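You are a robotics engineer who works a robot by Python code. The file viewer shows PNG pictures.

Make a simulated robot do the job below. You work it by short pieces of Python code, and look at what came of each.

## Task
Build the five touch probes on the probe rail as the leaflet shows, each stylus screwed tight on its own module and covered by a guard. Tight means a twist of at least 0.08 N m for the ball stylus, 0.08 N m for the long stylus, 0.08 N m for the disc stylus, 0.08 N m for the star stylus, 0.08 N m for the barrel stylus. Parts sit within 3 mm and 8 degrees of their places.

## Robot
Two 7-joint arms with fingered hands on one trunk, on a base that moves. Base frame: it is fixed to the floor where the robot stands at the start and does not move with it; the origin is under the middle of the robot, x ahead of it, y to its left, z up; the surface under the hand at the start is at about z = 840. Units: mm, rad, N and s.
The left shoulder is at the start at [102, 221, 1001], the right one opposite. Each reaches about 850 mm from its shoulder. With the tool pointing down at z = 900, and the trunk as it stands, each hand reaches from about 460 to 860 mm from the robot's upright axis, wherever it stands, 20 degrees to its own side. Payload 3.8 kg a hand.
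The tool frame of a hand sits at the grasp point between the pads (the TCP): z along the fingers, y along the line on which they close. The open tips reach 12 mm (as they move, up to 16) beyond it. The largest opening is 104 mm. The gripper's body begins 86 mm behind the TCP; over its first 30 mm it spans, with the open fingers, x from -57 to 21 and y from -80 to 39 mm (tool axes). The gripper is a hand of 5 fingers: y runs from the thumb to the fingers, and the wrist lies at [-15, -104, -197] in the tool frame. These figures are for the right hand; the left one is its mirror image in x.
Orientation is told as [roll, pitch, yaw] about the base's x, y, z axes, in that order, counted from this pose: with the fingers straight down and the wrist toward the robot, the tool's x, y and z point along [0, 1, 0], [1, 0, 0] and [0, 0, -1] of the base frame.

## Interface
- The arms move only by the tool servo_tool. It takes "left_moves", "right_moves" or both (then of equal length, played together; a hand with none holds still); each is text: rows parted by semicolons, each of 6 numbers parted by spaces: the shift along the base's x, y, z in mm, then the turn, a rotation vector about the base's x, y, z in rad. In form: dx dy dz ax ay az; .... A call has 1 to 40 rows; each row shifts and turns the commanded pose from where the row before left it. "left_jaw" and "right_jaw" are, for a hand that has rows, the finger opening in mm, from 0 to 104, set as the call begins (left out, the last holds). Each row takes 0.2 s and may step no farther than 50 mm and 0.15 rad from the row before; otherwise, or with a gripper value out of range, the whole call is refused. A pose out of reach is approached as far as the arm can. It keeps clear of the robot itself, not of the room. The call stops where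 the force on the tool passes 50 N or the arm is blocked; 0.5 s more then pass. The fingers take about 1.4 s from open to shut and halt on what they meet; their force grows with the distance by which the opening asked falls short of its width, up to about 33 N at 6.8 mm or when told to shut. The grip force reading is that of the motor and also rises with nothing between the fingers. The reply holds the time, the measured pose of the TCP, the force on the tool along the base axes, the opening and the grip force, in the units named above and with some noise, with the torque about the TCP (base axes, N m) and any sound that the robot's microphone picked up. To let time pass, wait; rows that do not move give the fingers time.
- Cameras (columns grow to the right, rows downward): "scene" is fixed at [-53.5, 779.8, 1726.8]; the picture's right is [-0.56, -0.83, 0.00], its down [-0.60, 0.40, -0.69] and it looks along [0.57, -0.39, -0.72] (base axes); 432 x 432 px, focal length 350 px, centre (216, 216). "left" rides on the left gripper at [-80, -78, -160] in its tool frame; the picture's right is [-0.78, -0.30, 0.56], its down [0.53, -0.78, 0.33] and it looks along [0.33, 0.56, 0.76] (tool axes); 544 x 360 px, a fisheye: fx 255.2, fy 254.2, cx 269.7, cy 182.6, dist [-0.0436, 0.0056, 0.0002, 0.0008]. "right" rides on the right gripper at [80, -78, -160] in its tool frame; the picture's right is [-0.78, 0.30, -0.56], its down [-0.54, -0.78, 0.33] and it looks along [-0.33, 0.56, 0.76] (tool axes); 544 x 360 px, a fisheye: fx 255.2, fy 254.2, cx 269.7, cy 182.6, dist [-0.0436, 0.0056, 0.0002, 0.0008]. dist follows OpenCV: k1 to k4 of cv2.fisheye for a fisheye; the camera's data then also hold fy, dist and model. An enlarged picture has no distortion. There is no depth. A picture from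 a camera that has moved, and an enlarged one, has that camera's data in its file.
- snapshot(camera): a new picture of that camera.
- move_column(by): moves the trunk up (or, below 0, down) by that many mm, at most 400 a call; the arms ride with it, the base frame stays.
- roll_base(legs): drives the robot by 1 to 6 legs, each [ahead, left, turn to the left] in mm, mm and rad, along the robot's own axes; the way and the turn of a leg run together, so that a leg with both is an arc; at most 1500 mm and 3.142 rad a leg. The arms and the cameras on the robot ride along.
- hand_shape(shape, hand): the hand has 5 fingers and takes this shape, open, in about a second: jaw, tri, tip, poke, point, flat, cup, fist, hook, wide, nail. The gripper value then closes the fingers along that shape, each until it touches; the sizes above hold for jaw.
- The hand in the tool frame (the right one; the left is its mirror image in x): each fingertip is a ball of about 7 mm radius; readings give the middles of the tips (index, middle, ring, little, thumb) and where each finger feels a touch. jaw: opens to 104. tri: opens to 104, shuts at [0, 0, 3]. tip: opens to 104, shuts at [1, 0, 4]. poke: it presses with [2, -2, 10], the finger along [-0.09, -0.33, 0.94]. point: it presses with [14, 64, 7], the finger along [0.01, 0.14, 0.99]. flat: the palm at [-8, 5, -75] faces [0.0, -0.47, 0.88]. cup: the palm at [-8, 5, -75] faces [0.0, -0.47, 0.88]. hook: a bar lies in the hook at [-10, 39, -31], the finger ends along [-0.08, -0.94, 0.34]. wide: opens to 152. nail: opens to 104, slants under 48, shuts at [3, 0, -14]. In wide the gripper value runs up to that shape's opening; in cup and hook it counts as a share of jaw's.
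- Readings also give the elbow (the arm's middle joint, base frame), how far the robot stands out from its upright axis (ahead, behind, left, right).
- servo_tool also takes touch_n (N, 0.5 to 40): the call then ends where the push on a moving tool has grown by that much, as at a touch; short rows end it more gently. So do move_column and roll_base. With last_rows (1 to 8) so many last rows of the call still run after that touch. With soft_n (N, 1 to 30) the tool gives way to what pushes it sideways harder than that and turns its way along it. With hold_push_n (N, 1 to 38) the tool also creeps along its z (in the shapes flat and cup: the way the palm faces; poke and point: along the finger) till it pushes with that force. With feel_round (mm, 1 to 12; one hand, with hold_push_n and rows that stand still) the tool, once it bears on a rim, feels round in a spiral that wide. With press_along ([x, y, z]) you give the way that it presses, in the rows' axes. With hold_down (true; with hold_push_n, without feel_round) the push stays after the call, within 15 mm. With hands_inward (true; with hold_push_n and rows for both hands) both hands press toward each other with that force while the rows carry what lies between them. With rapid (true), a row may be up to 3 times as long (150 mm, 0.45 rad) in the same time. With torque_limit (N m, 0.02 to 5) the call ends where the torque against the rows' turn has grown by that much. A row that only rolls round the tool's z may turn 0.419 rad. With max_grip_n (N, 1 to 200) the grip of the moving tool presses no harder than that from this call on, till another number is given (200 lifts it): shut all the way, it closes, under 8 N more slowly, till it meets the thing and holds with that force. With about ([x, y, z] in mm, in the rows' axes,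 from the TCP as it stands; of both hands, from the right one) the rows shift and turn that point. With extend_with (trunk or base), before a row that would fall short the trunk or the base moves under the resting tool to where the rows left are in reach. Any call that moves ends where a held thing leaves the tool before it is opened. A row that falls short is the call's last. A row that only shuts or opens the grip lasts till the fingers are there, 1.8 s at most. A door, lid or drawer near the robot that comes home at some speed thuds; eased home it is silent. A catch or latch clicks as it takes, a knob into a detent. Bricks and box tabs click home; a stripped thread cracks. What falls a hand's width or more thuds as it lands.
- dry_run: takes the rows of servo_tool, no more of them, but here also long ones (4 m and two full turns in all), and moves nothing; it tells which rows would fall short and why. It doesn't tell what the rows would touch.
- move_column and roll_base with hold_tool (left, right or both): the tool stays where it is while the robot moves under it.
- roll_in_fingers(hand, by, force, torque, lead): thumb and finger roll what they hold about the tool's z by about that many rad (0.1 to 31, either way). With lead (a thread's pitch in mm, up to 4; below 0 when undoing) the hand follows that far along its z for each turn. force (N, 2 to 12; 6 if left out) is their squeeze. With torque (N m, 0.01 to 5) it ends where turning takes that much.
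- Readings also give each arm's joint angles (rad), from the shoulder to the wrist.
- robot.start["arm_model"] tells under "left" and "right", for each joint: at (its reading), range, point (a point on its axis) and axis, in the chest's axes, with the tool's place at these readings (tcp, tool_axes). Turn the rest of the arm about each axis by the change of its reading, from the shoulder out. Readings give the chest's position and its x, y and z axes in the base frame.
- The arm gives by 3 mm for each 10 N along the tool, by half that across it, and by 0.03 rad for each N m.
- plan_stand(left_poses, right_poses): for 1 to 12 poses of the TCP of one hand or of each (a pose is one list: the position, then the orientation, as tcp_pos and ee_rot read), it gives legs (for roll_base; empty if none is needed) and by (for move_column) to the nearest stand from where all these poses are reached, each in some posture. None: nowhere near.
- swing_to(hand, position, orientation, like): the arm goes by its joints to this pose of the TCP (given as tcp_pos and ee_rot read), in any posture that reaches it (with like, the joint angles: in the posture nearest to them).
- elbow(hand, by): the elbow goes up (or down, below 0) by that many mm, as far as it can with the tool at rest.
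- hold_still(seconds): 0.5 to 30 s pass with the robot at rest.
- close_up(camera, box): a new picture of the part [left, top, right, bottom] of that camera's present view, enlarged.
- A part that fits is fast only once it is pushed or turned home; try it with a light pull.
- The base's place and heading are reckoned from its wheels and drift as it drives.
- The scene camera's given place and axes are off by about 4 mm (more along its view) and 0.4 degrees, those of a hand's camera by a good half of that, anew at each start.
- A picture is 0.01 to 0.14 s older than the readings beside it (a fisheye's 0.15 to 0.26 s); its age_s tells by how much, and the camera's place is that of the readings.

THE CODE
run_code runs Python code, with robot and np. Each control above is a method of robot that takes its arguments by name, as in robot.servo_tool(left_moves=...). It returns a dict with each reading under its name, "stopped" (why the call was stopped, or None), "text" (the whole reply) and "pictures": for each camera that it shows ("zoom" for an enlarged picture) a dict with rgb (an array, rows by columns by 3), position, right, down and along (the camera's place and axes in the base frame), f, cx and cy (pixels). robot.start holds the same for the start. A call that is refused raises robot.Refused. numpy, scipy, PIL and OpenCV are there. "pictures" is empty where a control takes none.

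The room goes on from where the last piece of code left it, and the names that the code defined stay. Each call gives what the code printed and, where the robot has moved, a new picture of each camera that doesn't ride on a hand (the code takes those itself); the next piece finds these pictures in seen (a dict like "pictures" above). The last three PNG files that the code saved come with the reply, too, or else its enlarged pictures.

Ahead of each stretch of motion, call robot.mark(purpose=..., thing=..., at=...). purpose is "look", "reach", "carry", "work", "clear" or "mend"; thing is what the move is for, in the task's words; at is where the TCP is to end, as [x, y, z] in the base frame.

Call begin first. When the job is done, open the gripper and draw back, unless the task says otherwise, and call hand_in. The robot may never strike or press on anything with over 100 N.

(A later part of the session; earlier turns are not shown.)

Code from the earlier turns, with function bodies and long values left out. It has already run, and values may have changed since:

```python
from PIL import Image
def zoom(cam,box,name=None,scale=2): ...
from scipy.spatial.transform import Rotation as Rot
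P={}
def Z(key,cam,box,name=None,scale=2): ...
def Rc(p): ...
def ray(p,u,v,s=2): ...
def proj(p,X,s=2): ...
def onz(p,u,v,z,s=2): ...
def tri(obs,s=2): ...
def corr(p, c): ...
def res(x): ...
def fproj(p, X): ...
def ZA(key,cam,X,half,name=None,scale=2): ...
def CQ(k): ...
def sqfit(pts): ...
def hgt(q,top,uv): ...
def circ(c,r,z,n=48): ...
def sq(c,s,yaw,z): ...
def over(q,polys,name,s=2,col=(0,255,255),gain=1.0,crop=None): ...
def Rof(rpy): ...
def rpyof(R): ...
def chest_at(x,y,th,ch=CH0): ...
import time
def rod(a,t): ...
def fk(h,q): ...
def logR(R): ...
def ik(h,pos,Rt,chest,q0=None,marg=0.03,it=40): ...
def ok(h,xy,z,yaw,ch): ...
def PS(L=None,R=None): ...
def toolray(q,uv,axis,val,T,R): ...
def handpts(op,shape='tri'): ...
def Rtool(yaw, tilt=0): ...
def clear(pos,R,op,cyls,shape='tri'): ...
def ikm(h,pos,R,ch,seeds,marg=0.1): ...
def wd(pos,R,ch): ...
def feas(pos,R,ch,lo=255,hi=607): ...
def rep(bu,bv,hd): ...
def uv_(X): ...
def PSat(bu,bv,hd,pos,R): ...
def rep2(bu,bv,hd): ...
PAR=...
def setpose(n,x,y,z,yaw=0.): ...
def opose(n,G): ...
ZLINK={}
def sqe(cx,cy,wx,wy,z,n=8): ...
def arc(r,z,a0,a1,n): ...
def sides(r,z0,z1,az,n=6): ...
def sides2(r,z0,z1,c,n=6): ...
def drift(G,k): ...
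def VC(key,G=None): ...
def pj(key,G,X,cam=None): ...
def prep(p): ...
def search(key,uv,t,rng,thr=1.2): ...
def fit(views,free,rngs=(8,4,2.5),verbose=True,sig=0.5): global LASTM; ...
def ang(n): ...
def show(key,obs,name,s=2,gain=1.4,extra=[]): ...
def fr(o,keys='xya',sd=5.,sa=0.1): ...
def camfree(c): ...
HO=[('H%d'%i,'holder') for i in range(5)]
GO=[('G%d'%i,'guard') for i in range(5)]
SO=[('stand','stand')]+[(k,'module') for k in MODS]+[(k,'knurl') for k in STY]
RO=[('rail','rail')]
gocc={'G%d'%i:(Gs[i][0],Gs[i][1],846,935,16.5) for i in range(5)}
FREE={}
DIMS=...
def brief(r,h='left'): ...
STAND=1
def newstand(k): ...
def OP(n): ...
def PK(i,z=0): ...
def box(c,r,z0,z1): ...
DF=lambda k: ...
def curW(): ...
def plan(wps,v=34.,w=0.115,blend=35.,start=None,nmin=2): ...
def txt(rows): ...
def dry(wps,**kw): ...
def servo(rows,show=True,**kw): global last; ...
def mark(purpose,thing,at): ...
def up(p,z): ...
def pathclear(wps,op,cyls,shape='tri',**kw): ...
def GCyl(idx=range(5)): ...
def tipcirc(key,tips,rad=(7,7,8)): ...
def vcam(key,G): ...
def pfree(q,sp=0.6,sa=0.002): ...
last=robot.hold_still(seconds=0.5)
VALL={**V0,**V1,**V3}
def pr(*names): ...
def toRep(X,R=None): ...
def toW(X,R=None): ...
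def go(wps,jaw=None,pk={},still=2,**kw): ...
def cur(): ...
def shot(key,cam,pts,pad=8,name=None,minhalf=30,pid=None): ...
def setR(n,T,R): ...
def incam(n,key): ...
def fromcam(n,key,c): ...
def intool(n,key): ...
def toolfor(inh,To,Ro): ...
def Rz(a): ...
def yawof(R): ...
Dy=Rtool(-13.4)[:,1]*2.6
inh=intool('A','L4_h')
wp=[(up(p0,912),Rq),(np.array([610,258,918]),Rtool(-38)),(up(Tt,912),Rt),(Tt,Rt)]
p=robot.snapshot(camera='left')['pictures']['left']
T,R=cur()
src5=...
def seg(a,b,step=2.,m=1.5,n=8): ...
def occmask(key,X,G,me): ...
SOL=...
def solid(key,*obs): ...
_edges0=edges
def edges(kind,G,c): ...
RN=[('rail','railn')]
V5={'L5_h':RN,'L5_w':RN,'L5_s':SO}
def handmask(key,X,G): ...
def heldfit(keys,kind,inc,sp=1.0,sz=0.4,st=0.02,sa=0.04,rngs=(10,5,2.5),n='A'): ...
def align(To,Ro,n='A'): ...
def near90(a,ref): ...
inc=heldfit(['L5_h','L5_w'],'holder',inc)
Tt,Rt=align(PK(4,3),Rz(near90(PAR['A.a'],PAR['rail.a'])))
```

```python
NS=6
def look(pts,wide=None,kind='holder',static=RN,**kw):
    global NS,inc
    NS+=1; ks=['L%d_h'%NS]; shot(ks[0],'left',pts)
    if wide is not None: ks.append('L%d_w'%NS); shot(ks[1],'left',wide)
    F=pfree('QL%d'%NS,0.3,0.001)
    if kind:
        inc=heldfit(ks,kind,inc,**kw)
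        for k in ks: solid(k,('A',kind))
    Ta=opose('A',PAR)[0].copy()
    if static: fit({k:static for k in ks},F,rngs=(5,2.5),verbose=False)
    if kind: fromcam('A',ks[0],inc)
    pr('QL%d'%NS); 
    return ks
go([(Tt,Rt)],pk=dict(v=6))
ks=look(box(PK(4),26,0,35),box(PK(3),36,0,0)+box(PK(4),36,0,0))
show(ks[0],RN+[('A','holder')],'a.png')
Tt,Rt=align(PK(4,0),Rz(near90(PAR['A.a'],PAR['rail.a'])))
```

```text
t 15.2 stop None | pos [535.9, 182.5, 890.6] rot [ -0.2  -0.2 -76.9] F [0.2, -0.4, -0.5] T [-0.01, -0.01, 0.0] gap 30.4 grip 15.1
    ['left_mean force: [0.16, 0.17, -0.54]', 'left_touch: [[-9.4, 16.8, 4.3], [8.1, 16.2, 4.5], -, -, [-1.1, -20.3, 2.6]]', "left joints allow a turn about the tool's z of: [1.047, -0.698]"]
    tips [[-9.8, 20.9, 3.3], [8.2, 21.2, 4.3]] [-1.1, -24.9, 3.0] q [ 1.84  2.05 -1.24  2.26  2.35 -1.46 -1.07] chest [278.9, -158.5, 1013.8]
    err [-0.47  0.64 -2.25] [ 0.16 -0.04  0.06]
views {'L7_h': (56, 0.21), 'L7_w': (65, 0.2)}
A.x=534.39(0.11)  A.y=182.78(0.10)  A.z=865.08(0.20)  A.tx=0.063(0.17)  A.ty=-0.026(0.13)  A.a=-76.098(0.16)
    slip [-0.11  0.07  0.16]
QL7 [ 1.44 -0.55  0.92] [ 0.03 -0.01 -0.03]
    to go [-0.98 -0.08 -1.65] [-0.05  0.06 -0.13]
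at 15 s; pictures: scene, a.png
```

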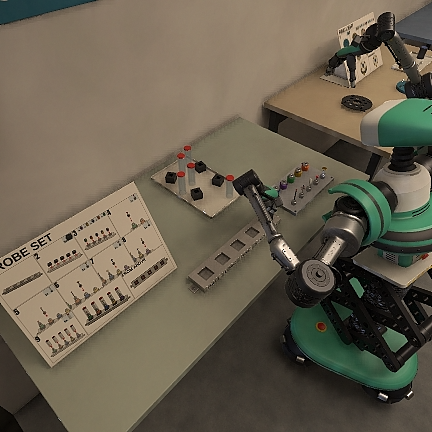

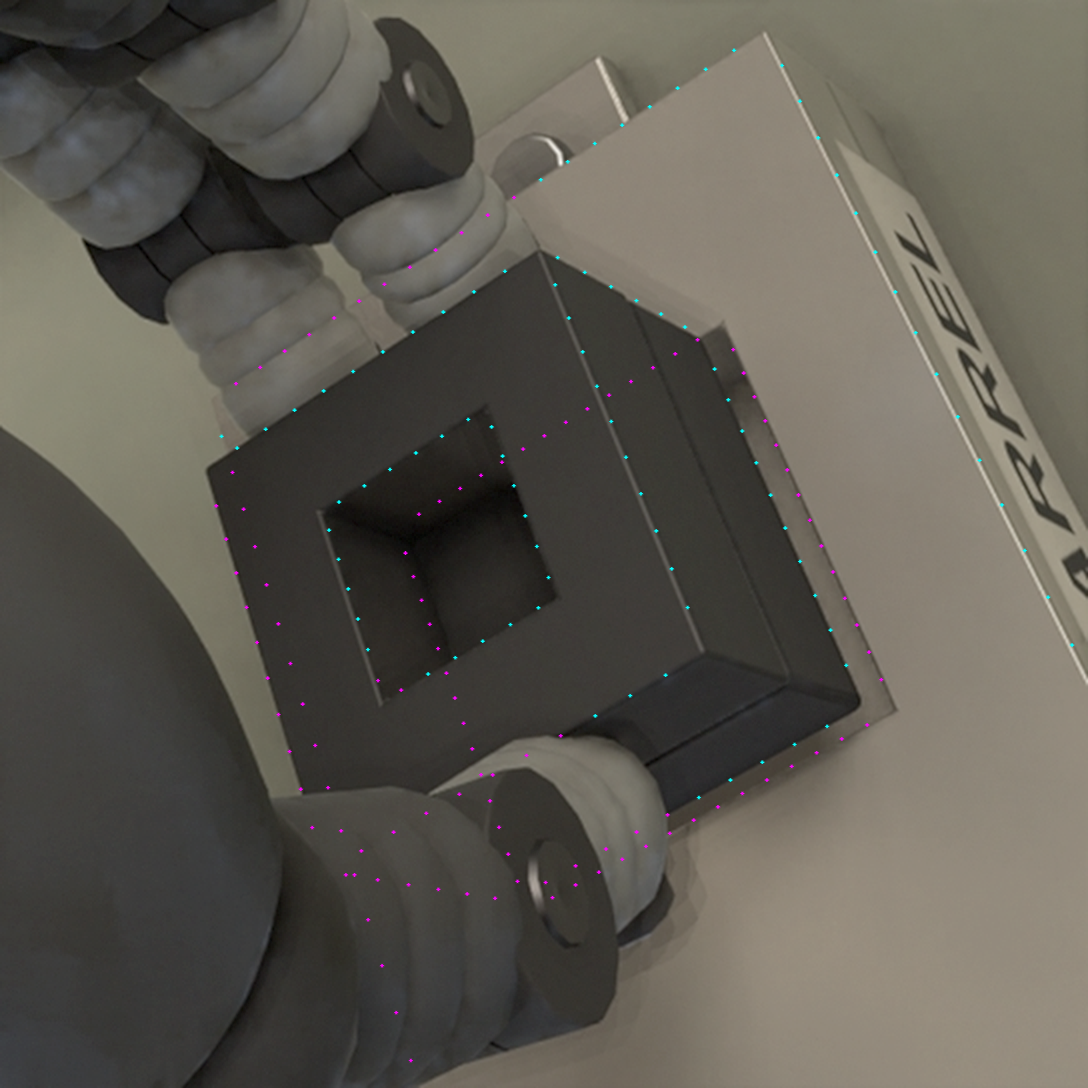

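```python
print(cur()[0].round(2),P['L7_h']['hand'][0].round(2))
last=robot.hold_still(seconds=0.5); brief(last); print(cur()[0].round(2))
ks=look(box(PK(4),26,0,35),box(PK(3),36,0,0)+box(PK(4),36,0,0))
Tt,Rt=align(PK(4,0),Rz(near90(PAR['A.a'],PAR['rail.a'])))
show(ks[0],RN+[('A','holder')],'a.png')
```

```text
[535.74 181.94 889.57] [535.74 181.94 889.57]
t 15.7 stop None | pos [535.9, 182.5, 890.6] rot [ -0.2  -0.2 -76.9] F [-0.4, -0.5, -0.7] T [0.02, 0.02, -0.01] gap 30.4 grip 15.1
    ['left_mean force: [-0.01, 0.19, -0.71]', 'left_touch: [[-9.2, 17.6, 4.4], [7.9, 15.9, 4.6], -, -, [-1.1, -20.4, 2.5]]']
    tips [[-9.8, 20.9, 3.3], [8.2, 21.2, 4.3]] [-1.1, -24.9, 3.0] q [ 1.84  2.05 -1.24  2.26  2.35 -1.46 -1.07] chest [278.9, -158.5, 1013.8]
[535.72 181.87 889.55]
views {'L8_h': (58, 0.2), 'L8_w': (66, 0.22)}
A.x=534.35(0.11)  A.y=182.75(0.10)  A.z=865.11(0.20)  A.tx=0.131(0.17)  A.ty=-0.026(0.13)  A.a=-76.074(0.16)
    slip [-0.02  0.03  0.06]
QL8 [0.8  0.13 0.51] [ 0.05 -0.01 -0.02]
    to go [-0.29 -0.73 -1.28] [-0.12  0.04 -0.17]
at 16 s; pictures: scene, a.png
```

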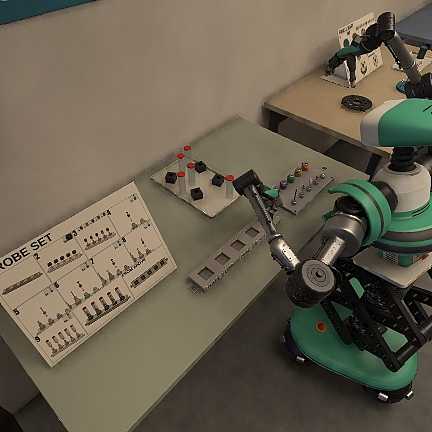

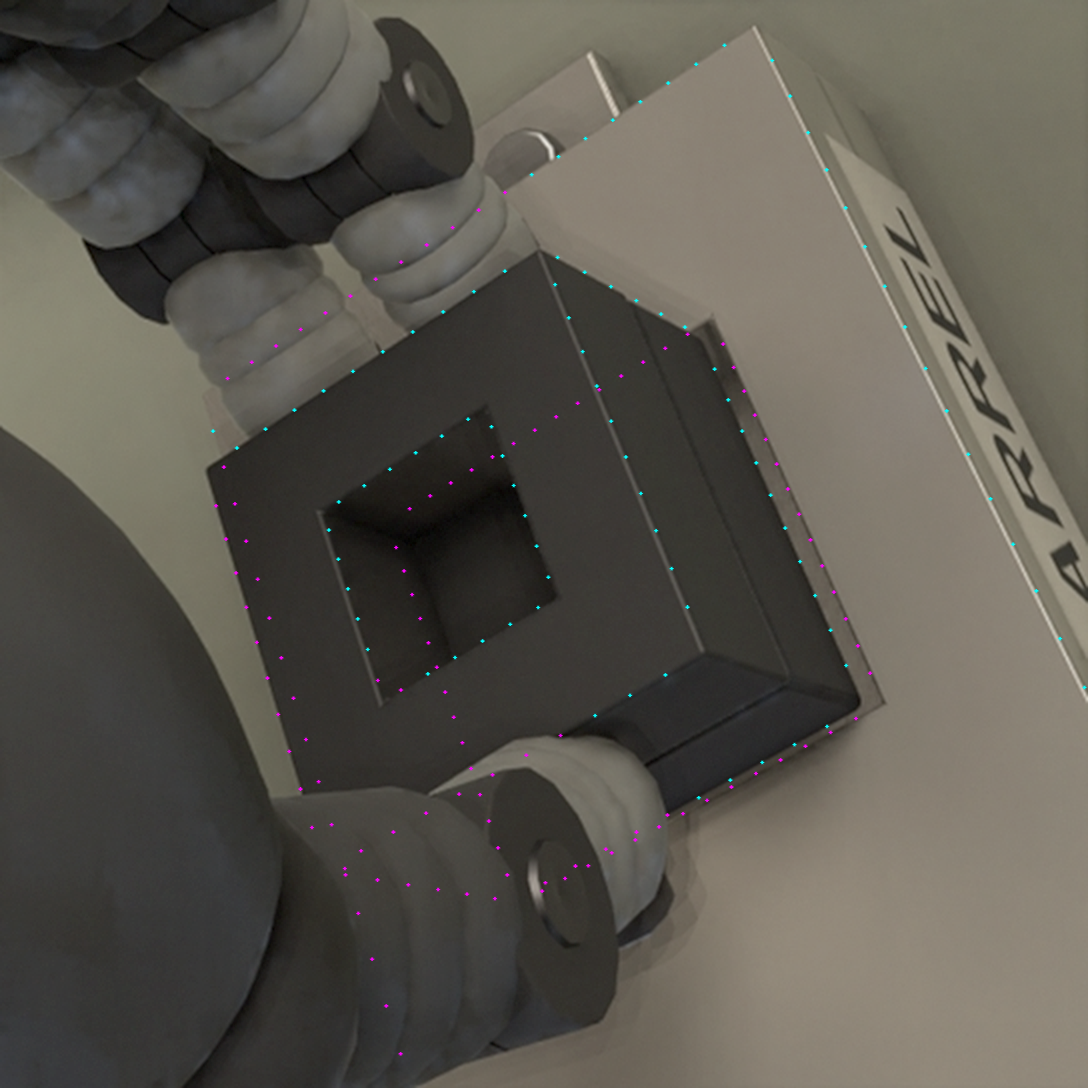

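```python
def settle():
    global last
    last=robot.hold_still(seconds=0.5); return last
def rel(dp,dr=(0,0,0)):
    D,_=drift(PAR,STAND); return np.r_[D.T@np.array(dp,float),D.T@np.array(dr,float)]
T0,_R=curW(); dd=Tt-T0
rows=[rel([dd[0],dd[1],-0.5],logR(Rt@_R.T))]+[rel([0,0,-2.5])]*6
servo(rows,touch_n=5)
print('sunk',(curW()[0]-T0).round(2))
```

```text
t 17.8 stop stopped in row 7 (left hand): the force on the tool changed by as much as was asked; the commanded pose now lies on the row's line, as far along as the tool got | pos [534.2, 180.9, 878.0] rot [ -0.5  -0.4 -77.5] F [1.6, -0.2, 0.4] T [0.02, 0.01, -0.01] gap 30.4 grip 14.8
    ['left_touch: [[-9.6, 16.6, 3.6], [8.1, 15.6, 3.2], -, -, [-1.2, -19.9, 3.6]]', "left joints allow a turn about the tool's z of: [1.222, -0.698]", "stopped in row 7 (left hand): the force on the tool changed by as much as was asked; the commanded pose now lies on the row's line, as far along as the tool got"]
    tips [[-9.8, 20.9, 3.3], [7.3, 20.9, 2.9]] [-1.1, -24.9, 3.0] q [ 1.83  2.05 -1.27  2.27  2.34 -1.44 -1.1 ] chest [278.8, -158.6, 1013.8]
sunk [  1.25  -0.13 -11.44]
at 18 s; pictures: scene
```

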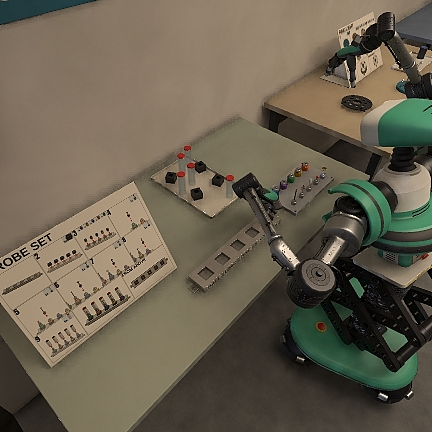

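```python
mark('work','holder',PK(4,13))
servo(np.zeros((4,6)),hold_push_n=12)
print('sunk',(curW()[0]-T0).round(2))
ks=look(box(PK(4),26,-12,25),box(PK(3),36,0,0)+box(PK(4),36,0,0),kind=None)
inc=heldfit(ks,'holdtop',inc,sz=1.5)
print((OP('A')-PK(4)).round(2))
show(ks[0],RN+[('A','holdtop')],'a.png')
```

```text
t 18.7 stop None | pos [535.3, 180.4, 877.4] rot [ -0.4  -0.5 -77.5] F [-1.1, 1.2, 12.2] T [0.02, 0.02, 0.0] gap 30.2 grip 15.4
    ['left_mean force: [-0.42, 1.49, 8.53]', 'left_touch: [[-9.0, 17.3, 4.5], [9.1, 16.0, 3.7], -, -, [-1.3, -19.7, 3.2]]', "left joints allow a turn about the tool's z of: [1.222, -0.698]"]
    tips [[-9.8, 20.9, 3.3], [9.1, 21.0, 3.6]] [-1.1, -24.7, 2.7] q [ 1.82  2.05 -1.27  2.27  2.34 -1.43 -1.11] chest [278.4, -156.7, 1013.4]
sunk [ -0.5   -1.23 -14.33]
QL9 [0.96 0.12 1.47] [ 0.01  0.02 -0.02]
views {'L9_h': (41, 0.33), 'L9_w': (45, 0.31)}
A.x=534.96(0.46)  A.y=181.58(0.33)  A.z=853.14(0.53)  A.tx=0.233(0.36)  A.ty=-0.177(0.42)  A.a=-76.065(0.22)
    slip [0.18 0.13 0.9 ]
[  0.08  -0.56 -11.2 ]
at 19 s; pictures: scene, a.png
```

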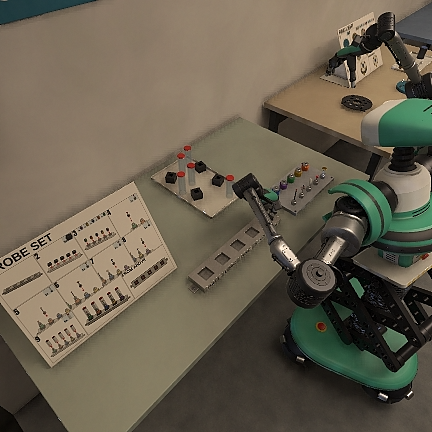

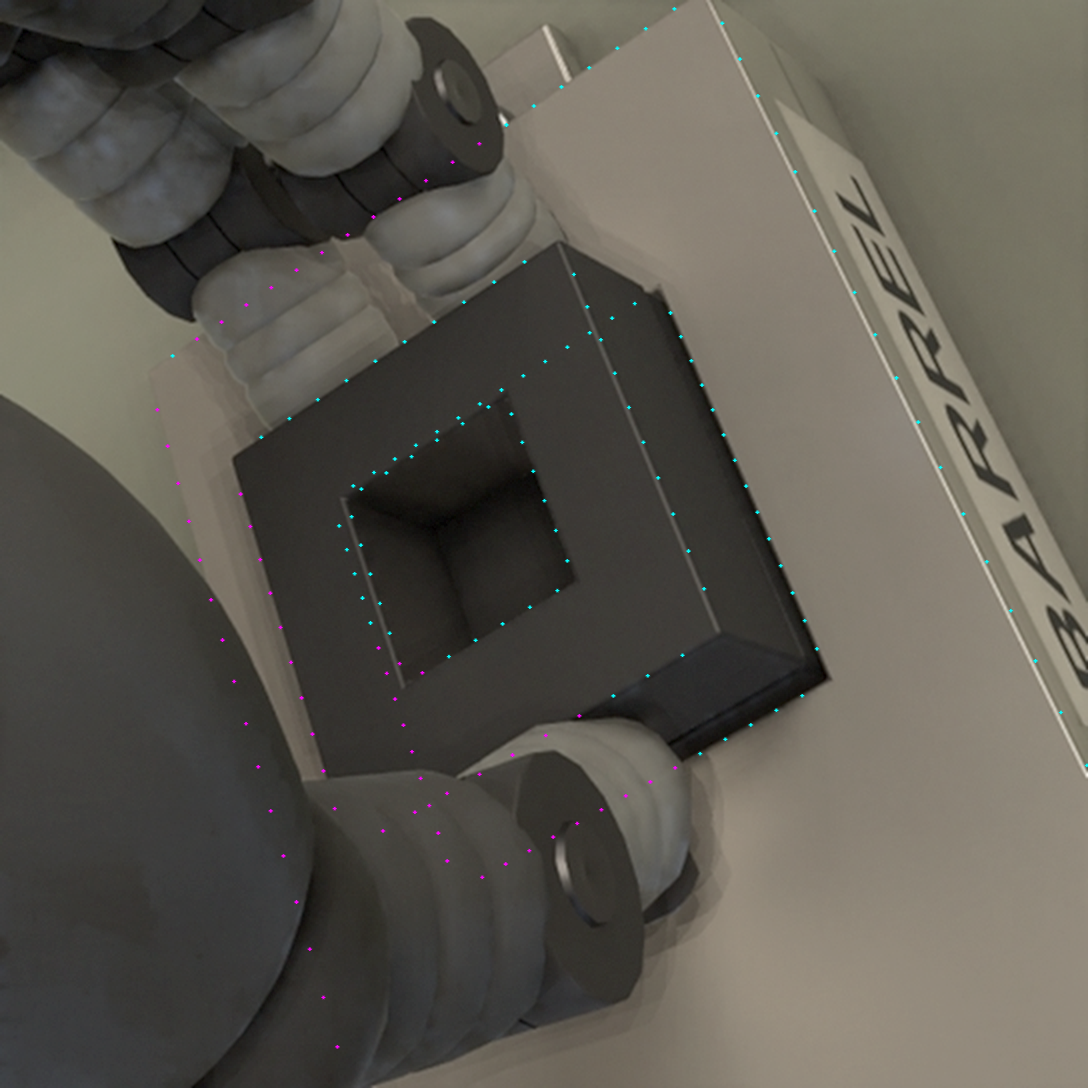

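```python
Tp,_R=curW()
servo([rel([0,0,2.5])]*2+[np.zeros(6)]*3)
print('rise',(curW()[0]-Tp).round(2))
ks=look(box(PK(4),26,-12,25),box(PK(3),36,0,0)+box(PK(4),36,0,0),kind=None)
inc=heldfit(ks,'holdtop',inc,sz=1.5)
print((OP('A')-PK(4)).round(2))
show(ks[0],[],'a.png',gain=2)
```

```text
t 19.8 stop None | pos [533.0, 180.8, 877.7] rot [ -0.5  -0.4 -77.5] F [-0.6, 2.1, -0.2] T [0.0, -0.01, -0.02] gap 30.2 grip 15.3
    ['left_mean force: [0.28, 2.41, 0.09]', 'left_touch: [[-9.1, 16.7, 3.9], [9.3, 16.1, 3.2], -, -, [-1.3, -19.7, 2.5]]', "left joints allow a turn about the tool's z of: [1.222, -0.698]"]
    tips [[-9.8, 20.9, 3.3], [9.1, 21.0, 3.6]] [-1.0, -25.1, 2.0] q [ 1.82  2.05 -1.26  2.27  2.34 -1.44 -1.1 ] chest [279.7, -156.4, 1014.3]
rise [0.18 0.79 1.68]
QL10 [ 0.39 -0.79  1.07] [ 0.04 -0.02 -0.02]
views {'L10_h': (39, 0.27), 'L10_w': (47, 0.3)}
A.x=534.35(0.44)  A.y=181.90(0.30)  A.z=854.08(0.50)  A.tx=0.494(0.33)  A.ty=-0.236(0.42)  A.a=-76.076(0.22)
    slip [-0.12  0.44 -0.36]
[ -0.52  -0.24 -10.27]
at 20 s; pictures: scene, a.png
```

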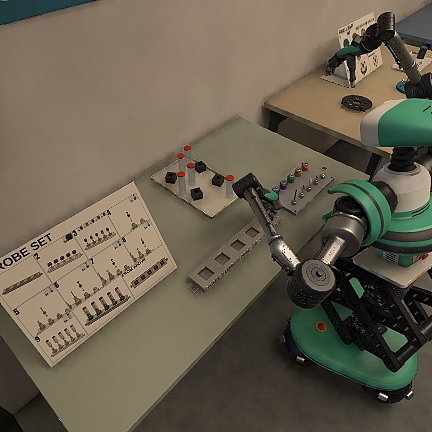

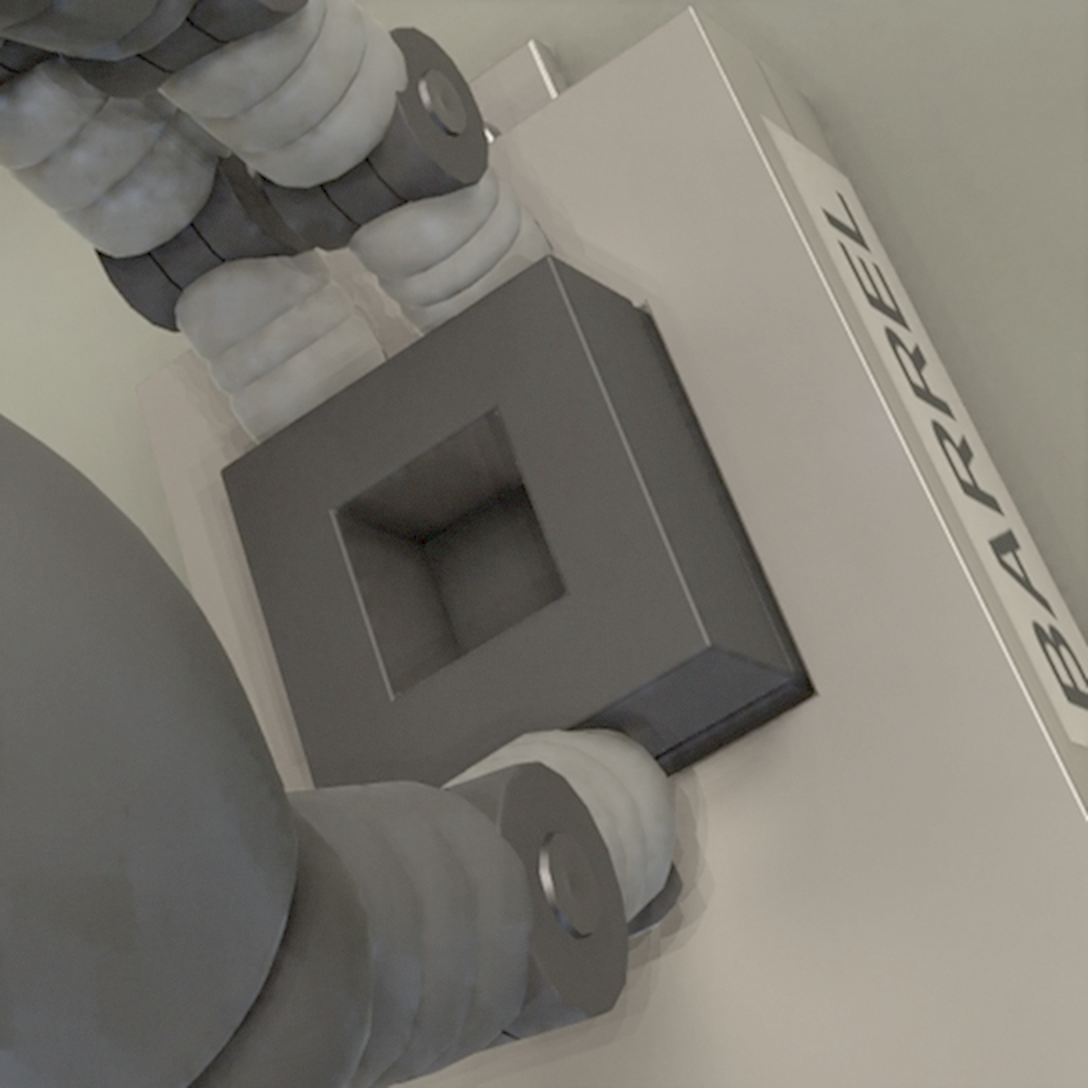

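```python
servo([rel([0,0,1.5])]*2+[np.zeros(6)]*3)
print('rise',(curW()[0]-Tp).round(2))
ks=look(box(PK(4),26,-12,25),box(PK(3),36,0,0)+box(PK(4),36,0,0),kind=None)
inc=heldfit(ks,'holdtop',inc,sz=1.5)
print((OP('A')-PK(4)).round(2))
show(ks[0],[],'a.png',gain=2)
```

```text
t 20.9 stop None | pos [534.9, 181.3, 882.1] rot [ -0.5  -0.4 -77.5] F [-1.2, 0.1, -0.1] T [0.0, 0.04, -0.03] gap 30.2 grip 15.3
    ['left_mean force: [-0.13, 0.69, -0.46]', 'left_touch: [[-8.9, 17.6, 4.4], [9.1, 16.0, 4.0], -, -, [-1.2, -19.2, 3.8]]', "left joints allow a turn about the tool's z of: [1.047, -0.698]"]
    tips [[-9.8, 20.9, 3.3], [8.3, 21.3, 4.4]] [-1.6, -23.3, 2.9] q [ 1.83  2.05 -1.26  2.27  2.34 -1.44 -1.1 ] chest [279.7, -156.6, 1014.3]
rise [-0.57 -0.22  4.99]
QL11 [0.09 0.12 0.6 ] [ 0.07 -0.02 -0.01]
views {'L11_h': (33, 0.18), 'L11_w': (45, 0.29)}
A.x=533.48(0.45)  A.y=181.77(0.31)  A.z=856.82(0.51)  A.tx=1.003(0.34)  A.ty=-0.786(0.42)  A.a=-75.954(0.20)
    slip [ 0.15 -0.03 -0.09]
[-1.39 -0.37 -7.52]
at 21 s; pictures: scene, a.png
```

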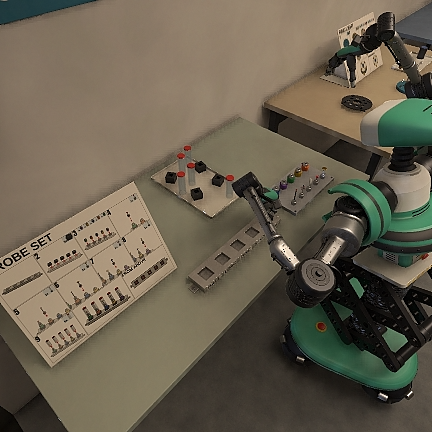

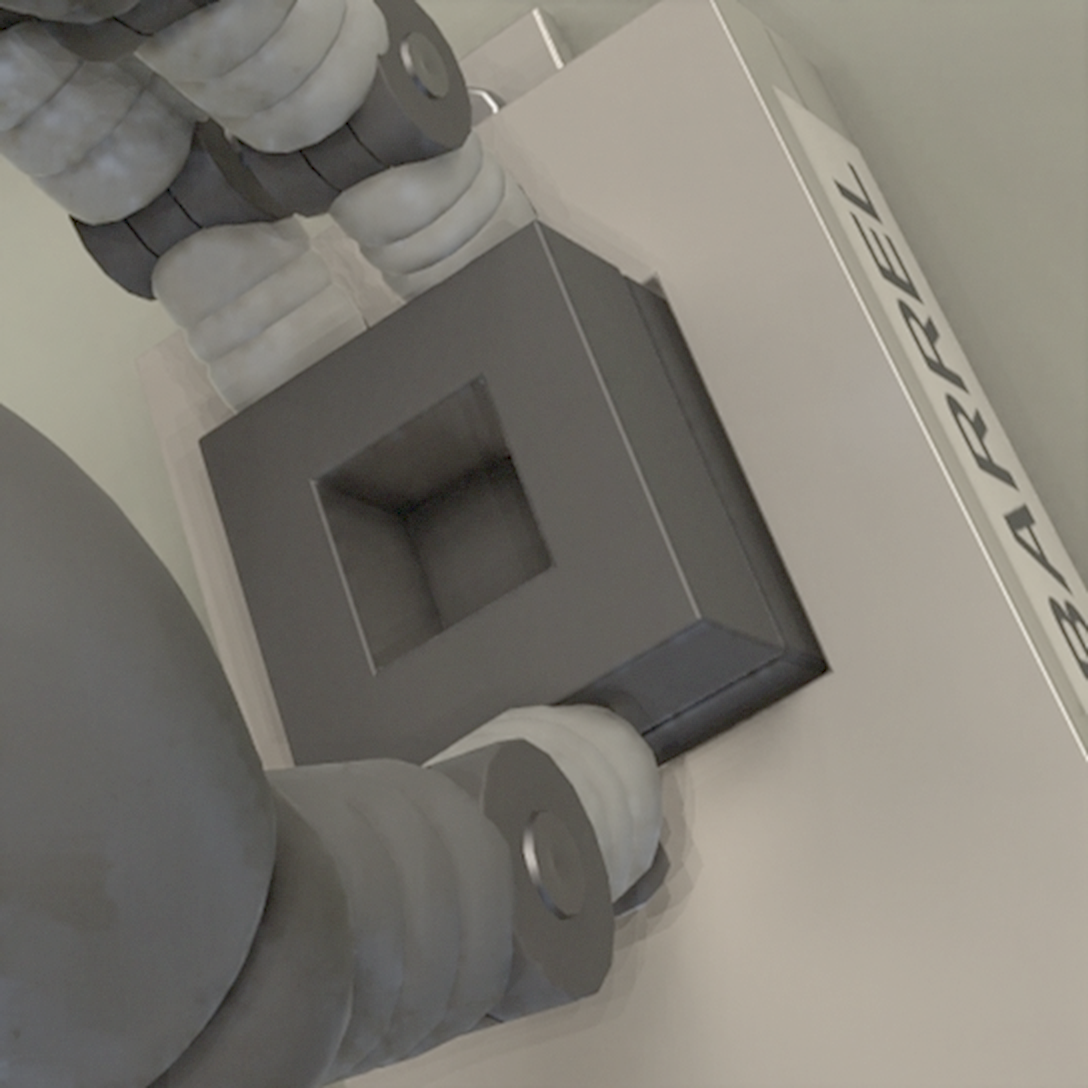

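```python
q=VC('L5_w')
for a,b in [((386,576),(418,586)),((470,822),(497,803))]:
    X=onz(q,*a,PAR['rail.z']); print(hgt(q,X,b),PAR['rail.z'])
servo([rel([0,0,-2])]*2+[np.zeros(6)]*6,hold_push_n=20)
ks=look(box(PK(4),26,-12,25),box(PK(3),36,0,0)+box(PK(4),36,0,0),kind=None)
inc=heldfit(ks,'holdtop',inc,sz=1.5)
print((OP('A')-PK(4)).round(2))
show(ks[0],[],'a.png',gain=2)
```

```text
(np.float64(852.1), np.float64(13.3)) 864.341454832189
(np.float64(852.5), np.float64(4.2)) 864.341454832189
t 22.7 stop None | pos [534.3, 180.5, 876.2] rot [ -0.3  -0.4 -77.3] F [0.4, 2.8, 20.3] T [0.12, 0.02, 0.01] gap 31.9 grip 15.0
    ['left_mean force: [-0.47, 2.95, 20.51]', 'left_touch: [[-7.5, 15.7, 4.1], [9.4, 16.0, 3.2], -, -, [-1.1, -21.6, 3.2]]', "left joints allow a turn about the tool's z of: [1.222, -0.698]"]
    tips [[-8.6, 20.0, 3.5], [9.1, 20.3, 2.9]] [0.1, -24.9, 3.7] q [ 1.82  2.05 -1.27  2.27  2.33 -1.42 -1.11] chest [278.5, -158.1, 1013.5]
QL12 [0.98 0.67 0.34] [ 0.03 -0.   -0.  ]
views {'L12_h': (36, 0.25), 'L12_w': (43, 0.22)}
A.x=535.05(0.47)  A.y=183.88(0.33)  A.z=853.42(0.53)  A.tx=0.424(0.36)  A.ty=-0.537(0.42)  A.a=-75.974(0.22)
    slip [0.57 0.39 1.61]
[  0.18   1.74 -10.92]
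at 23 s; pictures: scene, a.png
```

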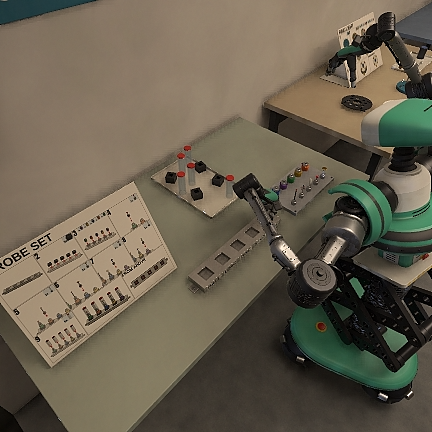

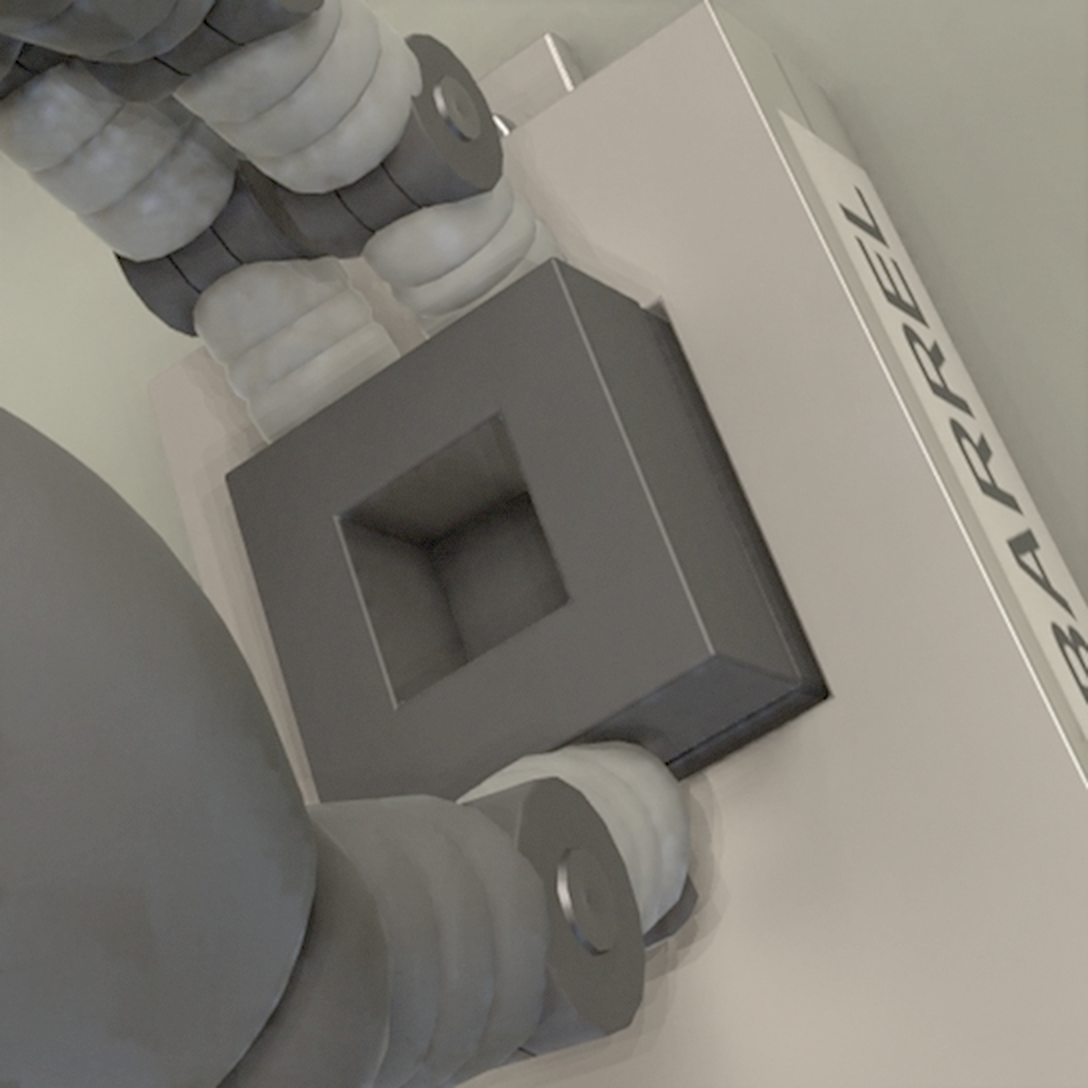

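```python
mark('clear','holder',PK(4,50))
servo([rel([0,0,5])],show=False)
servo([np.zeros(6)],left_jaw=52)
p0,Rq=curW(); h=OP('H2'); Rg=Rtool(np.degrees(PAR['H2.a'])-90)
wp=[(up(p0,935),Rq),(np.array([690,185,975]),Rtool(-68)),(up(h,955),Rg),(up(h,870.3),Rg)]
c=pathclear(wp,54,GCyl()); print(c); 
if c.min()>12 and dry(wp):
    mark('reach','holder',up(h,870)); go(wp,still=0); settle()
    print(curW()[0]-up(h,870.3))
    shot('L13_h','left',box(h,24,0,35)); show('L13_h',HO+GO,'a.png')
    shot('S13_r','scene',box(PK(4),30,0,20)); setpose('K4',*PK(4,-12),PAR['rail.a']); show('S13_r',[('K4','holdtop')]+RO,'b.png')
```

```text
t 25.9 stop None | pos [534.8, 180.0, 877.8] rot [ -0.6  -0.5 -77.5] F [0.9, -0.5, 0.2] T [-0.05, 0.02, -0.01] gap 52.0 grip 0.1
    ['left_mean force: [-0.29, -0.11, 0.26]', "left joints allow a turn about the tool's z of: [1.222, -0.698]"]
    tips [[-8.8, 33.0, 3.5], [9.7, 33.2, 4.1]] [-0.4, -34.0, 2.9] q [ 1.82  2.05 -1.26  2.27  2.34 -1.43 -1.11] chest [278.8, -156.6, 1013.3]
[19. 70. 41. 84. 84.]
14 rows: every row is in reach
t 29.2 stop None | pos [804.5, 195.2, 865.7] rot [  0.1  -0.1 -59.2] F [-0.8, 0.1, -0.1] T [0.0, 0.03, -0.01] gap 52.2 grip 0.0
    ["left joints allow a turn about the tool's z of: [1.047, -3.84]"]
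    tips [[-8.8, 33.0, 3.5], [9.7, 33.2, 4.1]] [-0.4, -34.0, 2.9] q [ 1.69  1.21 -1.1   1.44  1.93 -1.38 -0.82] chest [279.7, -156.1, 1011.2]
    err [-0.35  2.54 -5.15] [ 0.03 -0.14  0.  ]
[-0.31007519  2.61170129 -4.9277832 ]
at 30 s; pictures: scene, a.png, b.png
```

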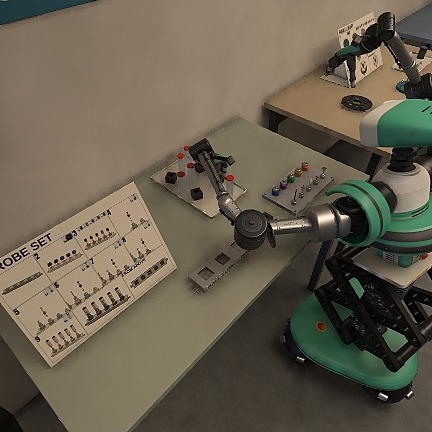

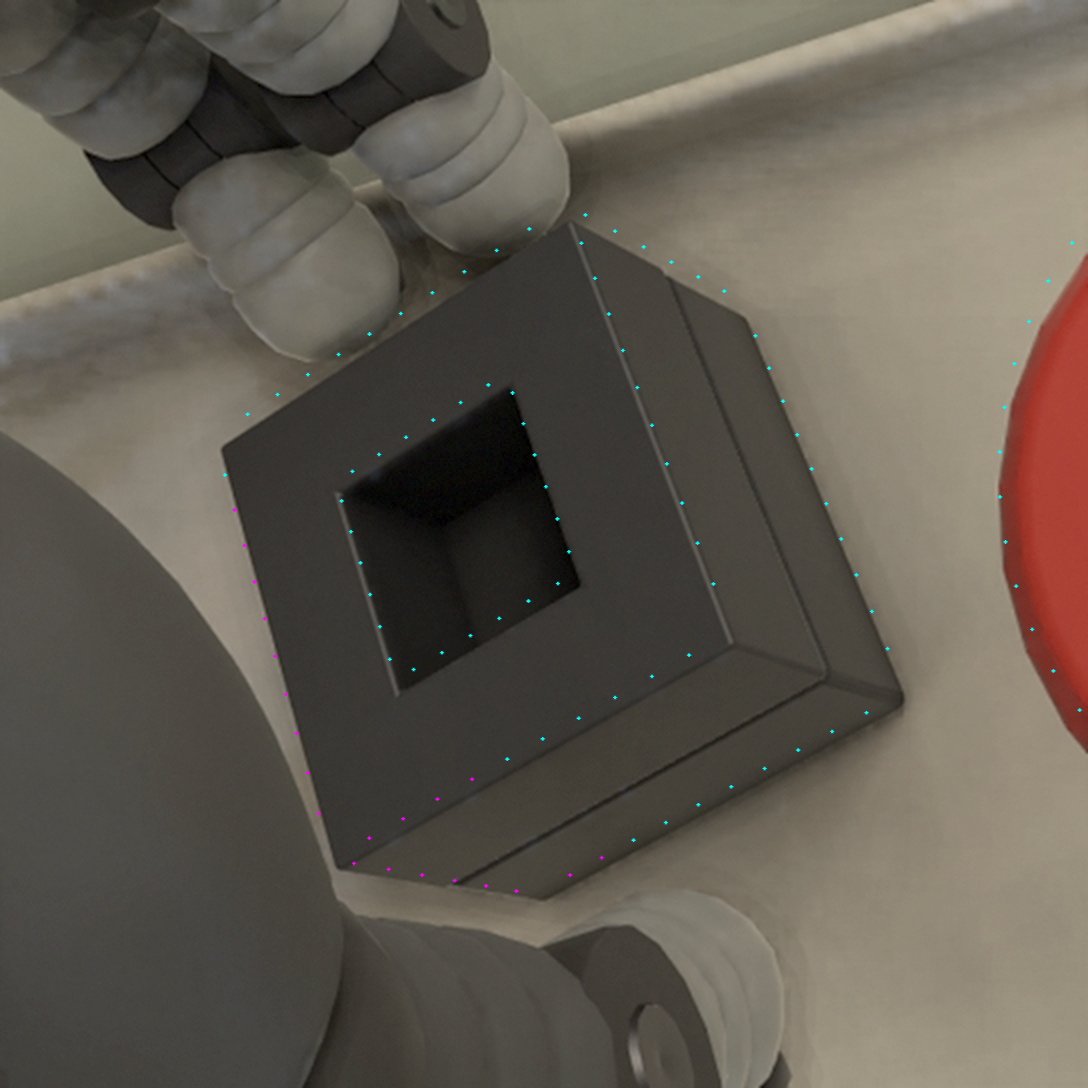

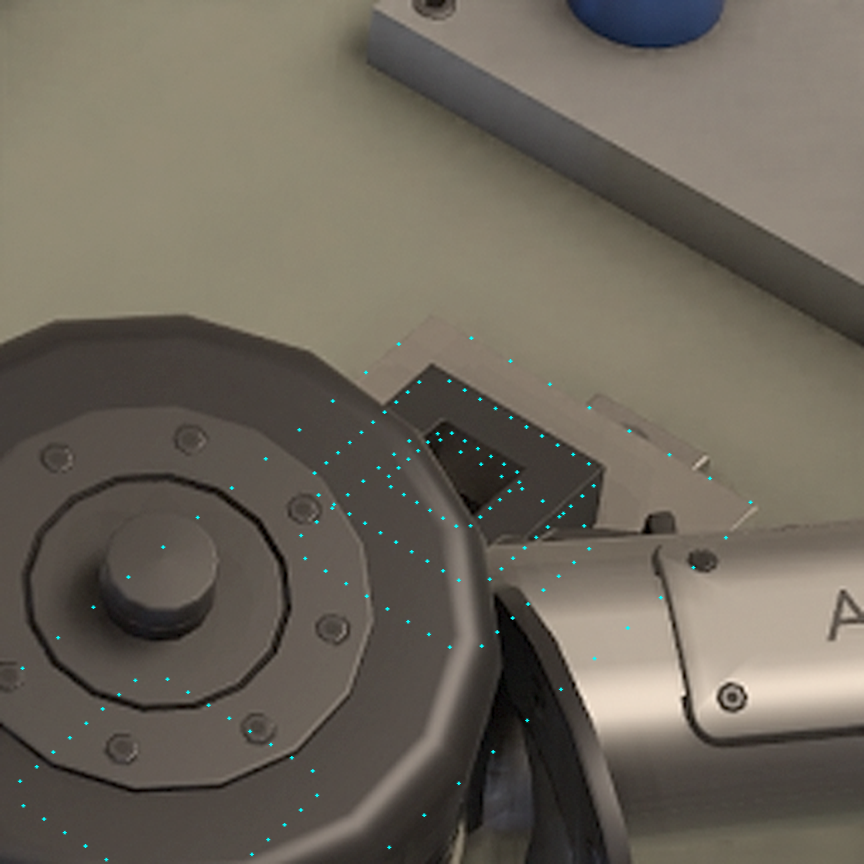

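```python
import re, ast
def cmdpose():
    """commanded TCP position (reported frame), read from dry runs"""
    tips=np.array(last['left_fingertips']); A=[]
    for s_ in (0,0.25,0.5,0.75):
        t=robot.dry_run(left_moves='%f %f %f 0 0 0'%(s_,s_,s_))['text']
        A.append(np.array(ast.literal_eval(re.search(r'base frame\): (\[\[.*\]\])',t).group(1)))-s_)
    X=np.mean(A,0); a=tips-tips.mean(0); b=X-X.mean(0); R=Rot.align_vectors(b,a)[0].as_matrix()
    return X.mean(0)-R@tips.mean(0),R
t=time.time(); c=cmdpose(); print(c[0].round(2),yawof(c[1]),cur()[0].round(2),yawof(cur()[1]),last['left_tcp_pos'],time.time()-t)
_=fit({'L13_h':[('H2','holder'),('G0','cap')]},pfree('QL13',1.5,0.001),rngs=(12,6,3))
```

```text
[805.03 194.48 866.76] [  0.4   0.  -59.6] [806.25 196.98 865.37] [  0.1  -0.  -59.3] [804.6, 195.3, 866.0] 1.5895452499389648
views {'L13_h': (81, 0.25)}
QL13.x=-0.25(0.12)  QL13.y=-0.81(0.04)  QL13.z=1.14(0.19)  QL13.a=0.062(0.04)  QL13.tx=0.046(0.05)  QL13.ty=-0.073(0.03)
at 30 s; pictures: scene
```

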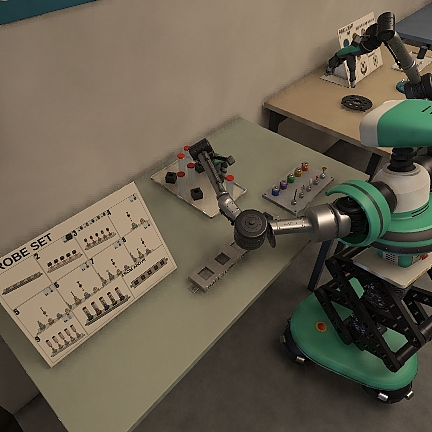

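```python
def far(wps,jaw=None,pk={},check=True,**kw):
    st_=cmdpose(); st_=(st_[0],cur()[1]); rows,Xs,Rw=plan(wps,start=st_,**pk)
    if check:
        t=robot.dry_run(left_moves=txt(rows))['text']
        if 'every row is in reach' not in t: print(t); raise RuntimeError('reach')
    if jaw is not None: kw['left_jaw']=jaw
    r=servo(rows,**kw); settle(); p,R=cur()
    print('    %d rows; err'%len(rows),(p-Xs[-1]).round(2),np.degrees(logR(R@Rw[-1].as_matrix().T)).round(2)); return r
def grip(n,force,kind='holder',r_=22,h_=27,guess=None,free='xya'):
    global NS,inc,inh
    servo(np.zeros((1,6)),left_jaw=0,max_grip_n=force)
    NS+=1; k='L%d_h'%NS; shot(k,'left',box(OP(n),r_,0,h_))
    setR('A',*opose(n,PAR)); PAR['A.tx']=PAR['A.ty']=0.
    if guess is None:
        T,R=curW(); e=R[:,1]*(R[:,1]@(T-OP(n))); PAR['A.x']+=e[0]; PAR['A.y']+=e[1]
    fit({k:[('A',kind)]},{**fr('A',free),'A.z':(None,0.8)},rngs=(16,8,4,2))
    inh=intool('A',k); inc=incam('A',k); print('    in tool',inh[0].round(2),'moved',(OP('A')-OP(n)).round(2))
    return k
e=up(h,870.3)-(curW()[0]+opose('QL13',PAR)[0]); print(e)
servo([rel(e)],show=False)
k=grip('H2',15); show(k,[('A','holder')],'a.png')
```

```text
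[ 0.5638656  -1.79812434  3.79121468]
t 31.9 stop None | pos [805.3, 193.8, 869.8] rot [  0.1  -0.1 -59.3] F [-0.3, 0.0, 0.3] T [0.0, 0.01, -0.03] gap 31.2 grip 14.3
    ['left_mean force: [-0.01, 0.11, 0.08]', 'left_touch: [[-8.1, 17.1, 3.9], [9.3, 17.5, 4.2], -, -, [0.0, -17.9, 2.8]]', "left joints allow a turn about the tool's z of: [1.047, -3.84]"]
    tips [[-7.7, 21.2, 4.0], [8.4, 22.4, 4.7]] [-0.6, -24.0, 2.8] q [ 1.7   1.2  -1.1   1.44  1.92 -1.38 -0.81] chest [279.7, -156.2, 1011.2]
views {'L13_h': (57, 0.3)}
A.x=804.59(0.15)  A.y=193.63(0.06)  A.a=29.719(0.15)  A.z=845.50(0.24)
    in tool [-0.68  0.4  23.45] moved [-1.81 -1.89  0.13]
at 32 s; pictures: scene, a.png
```

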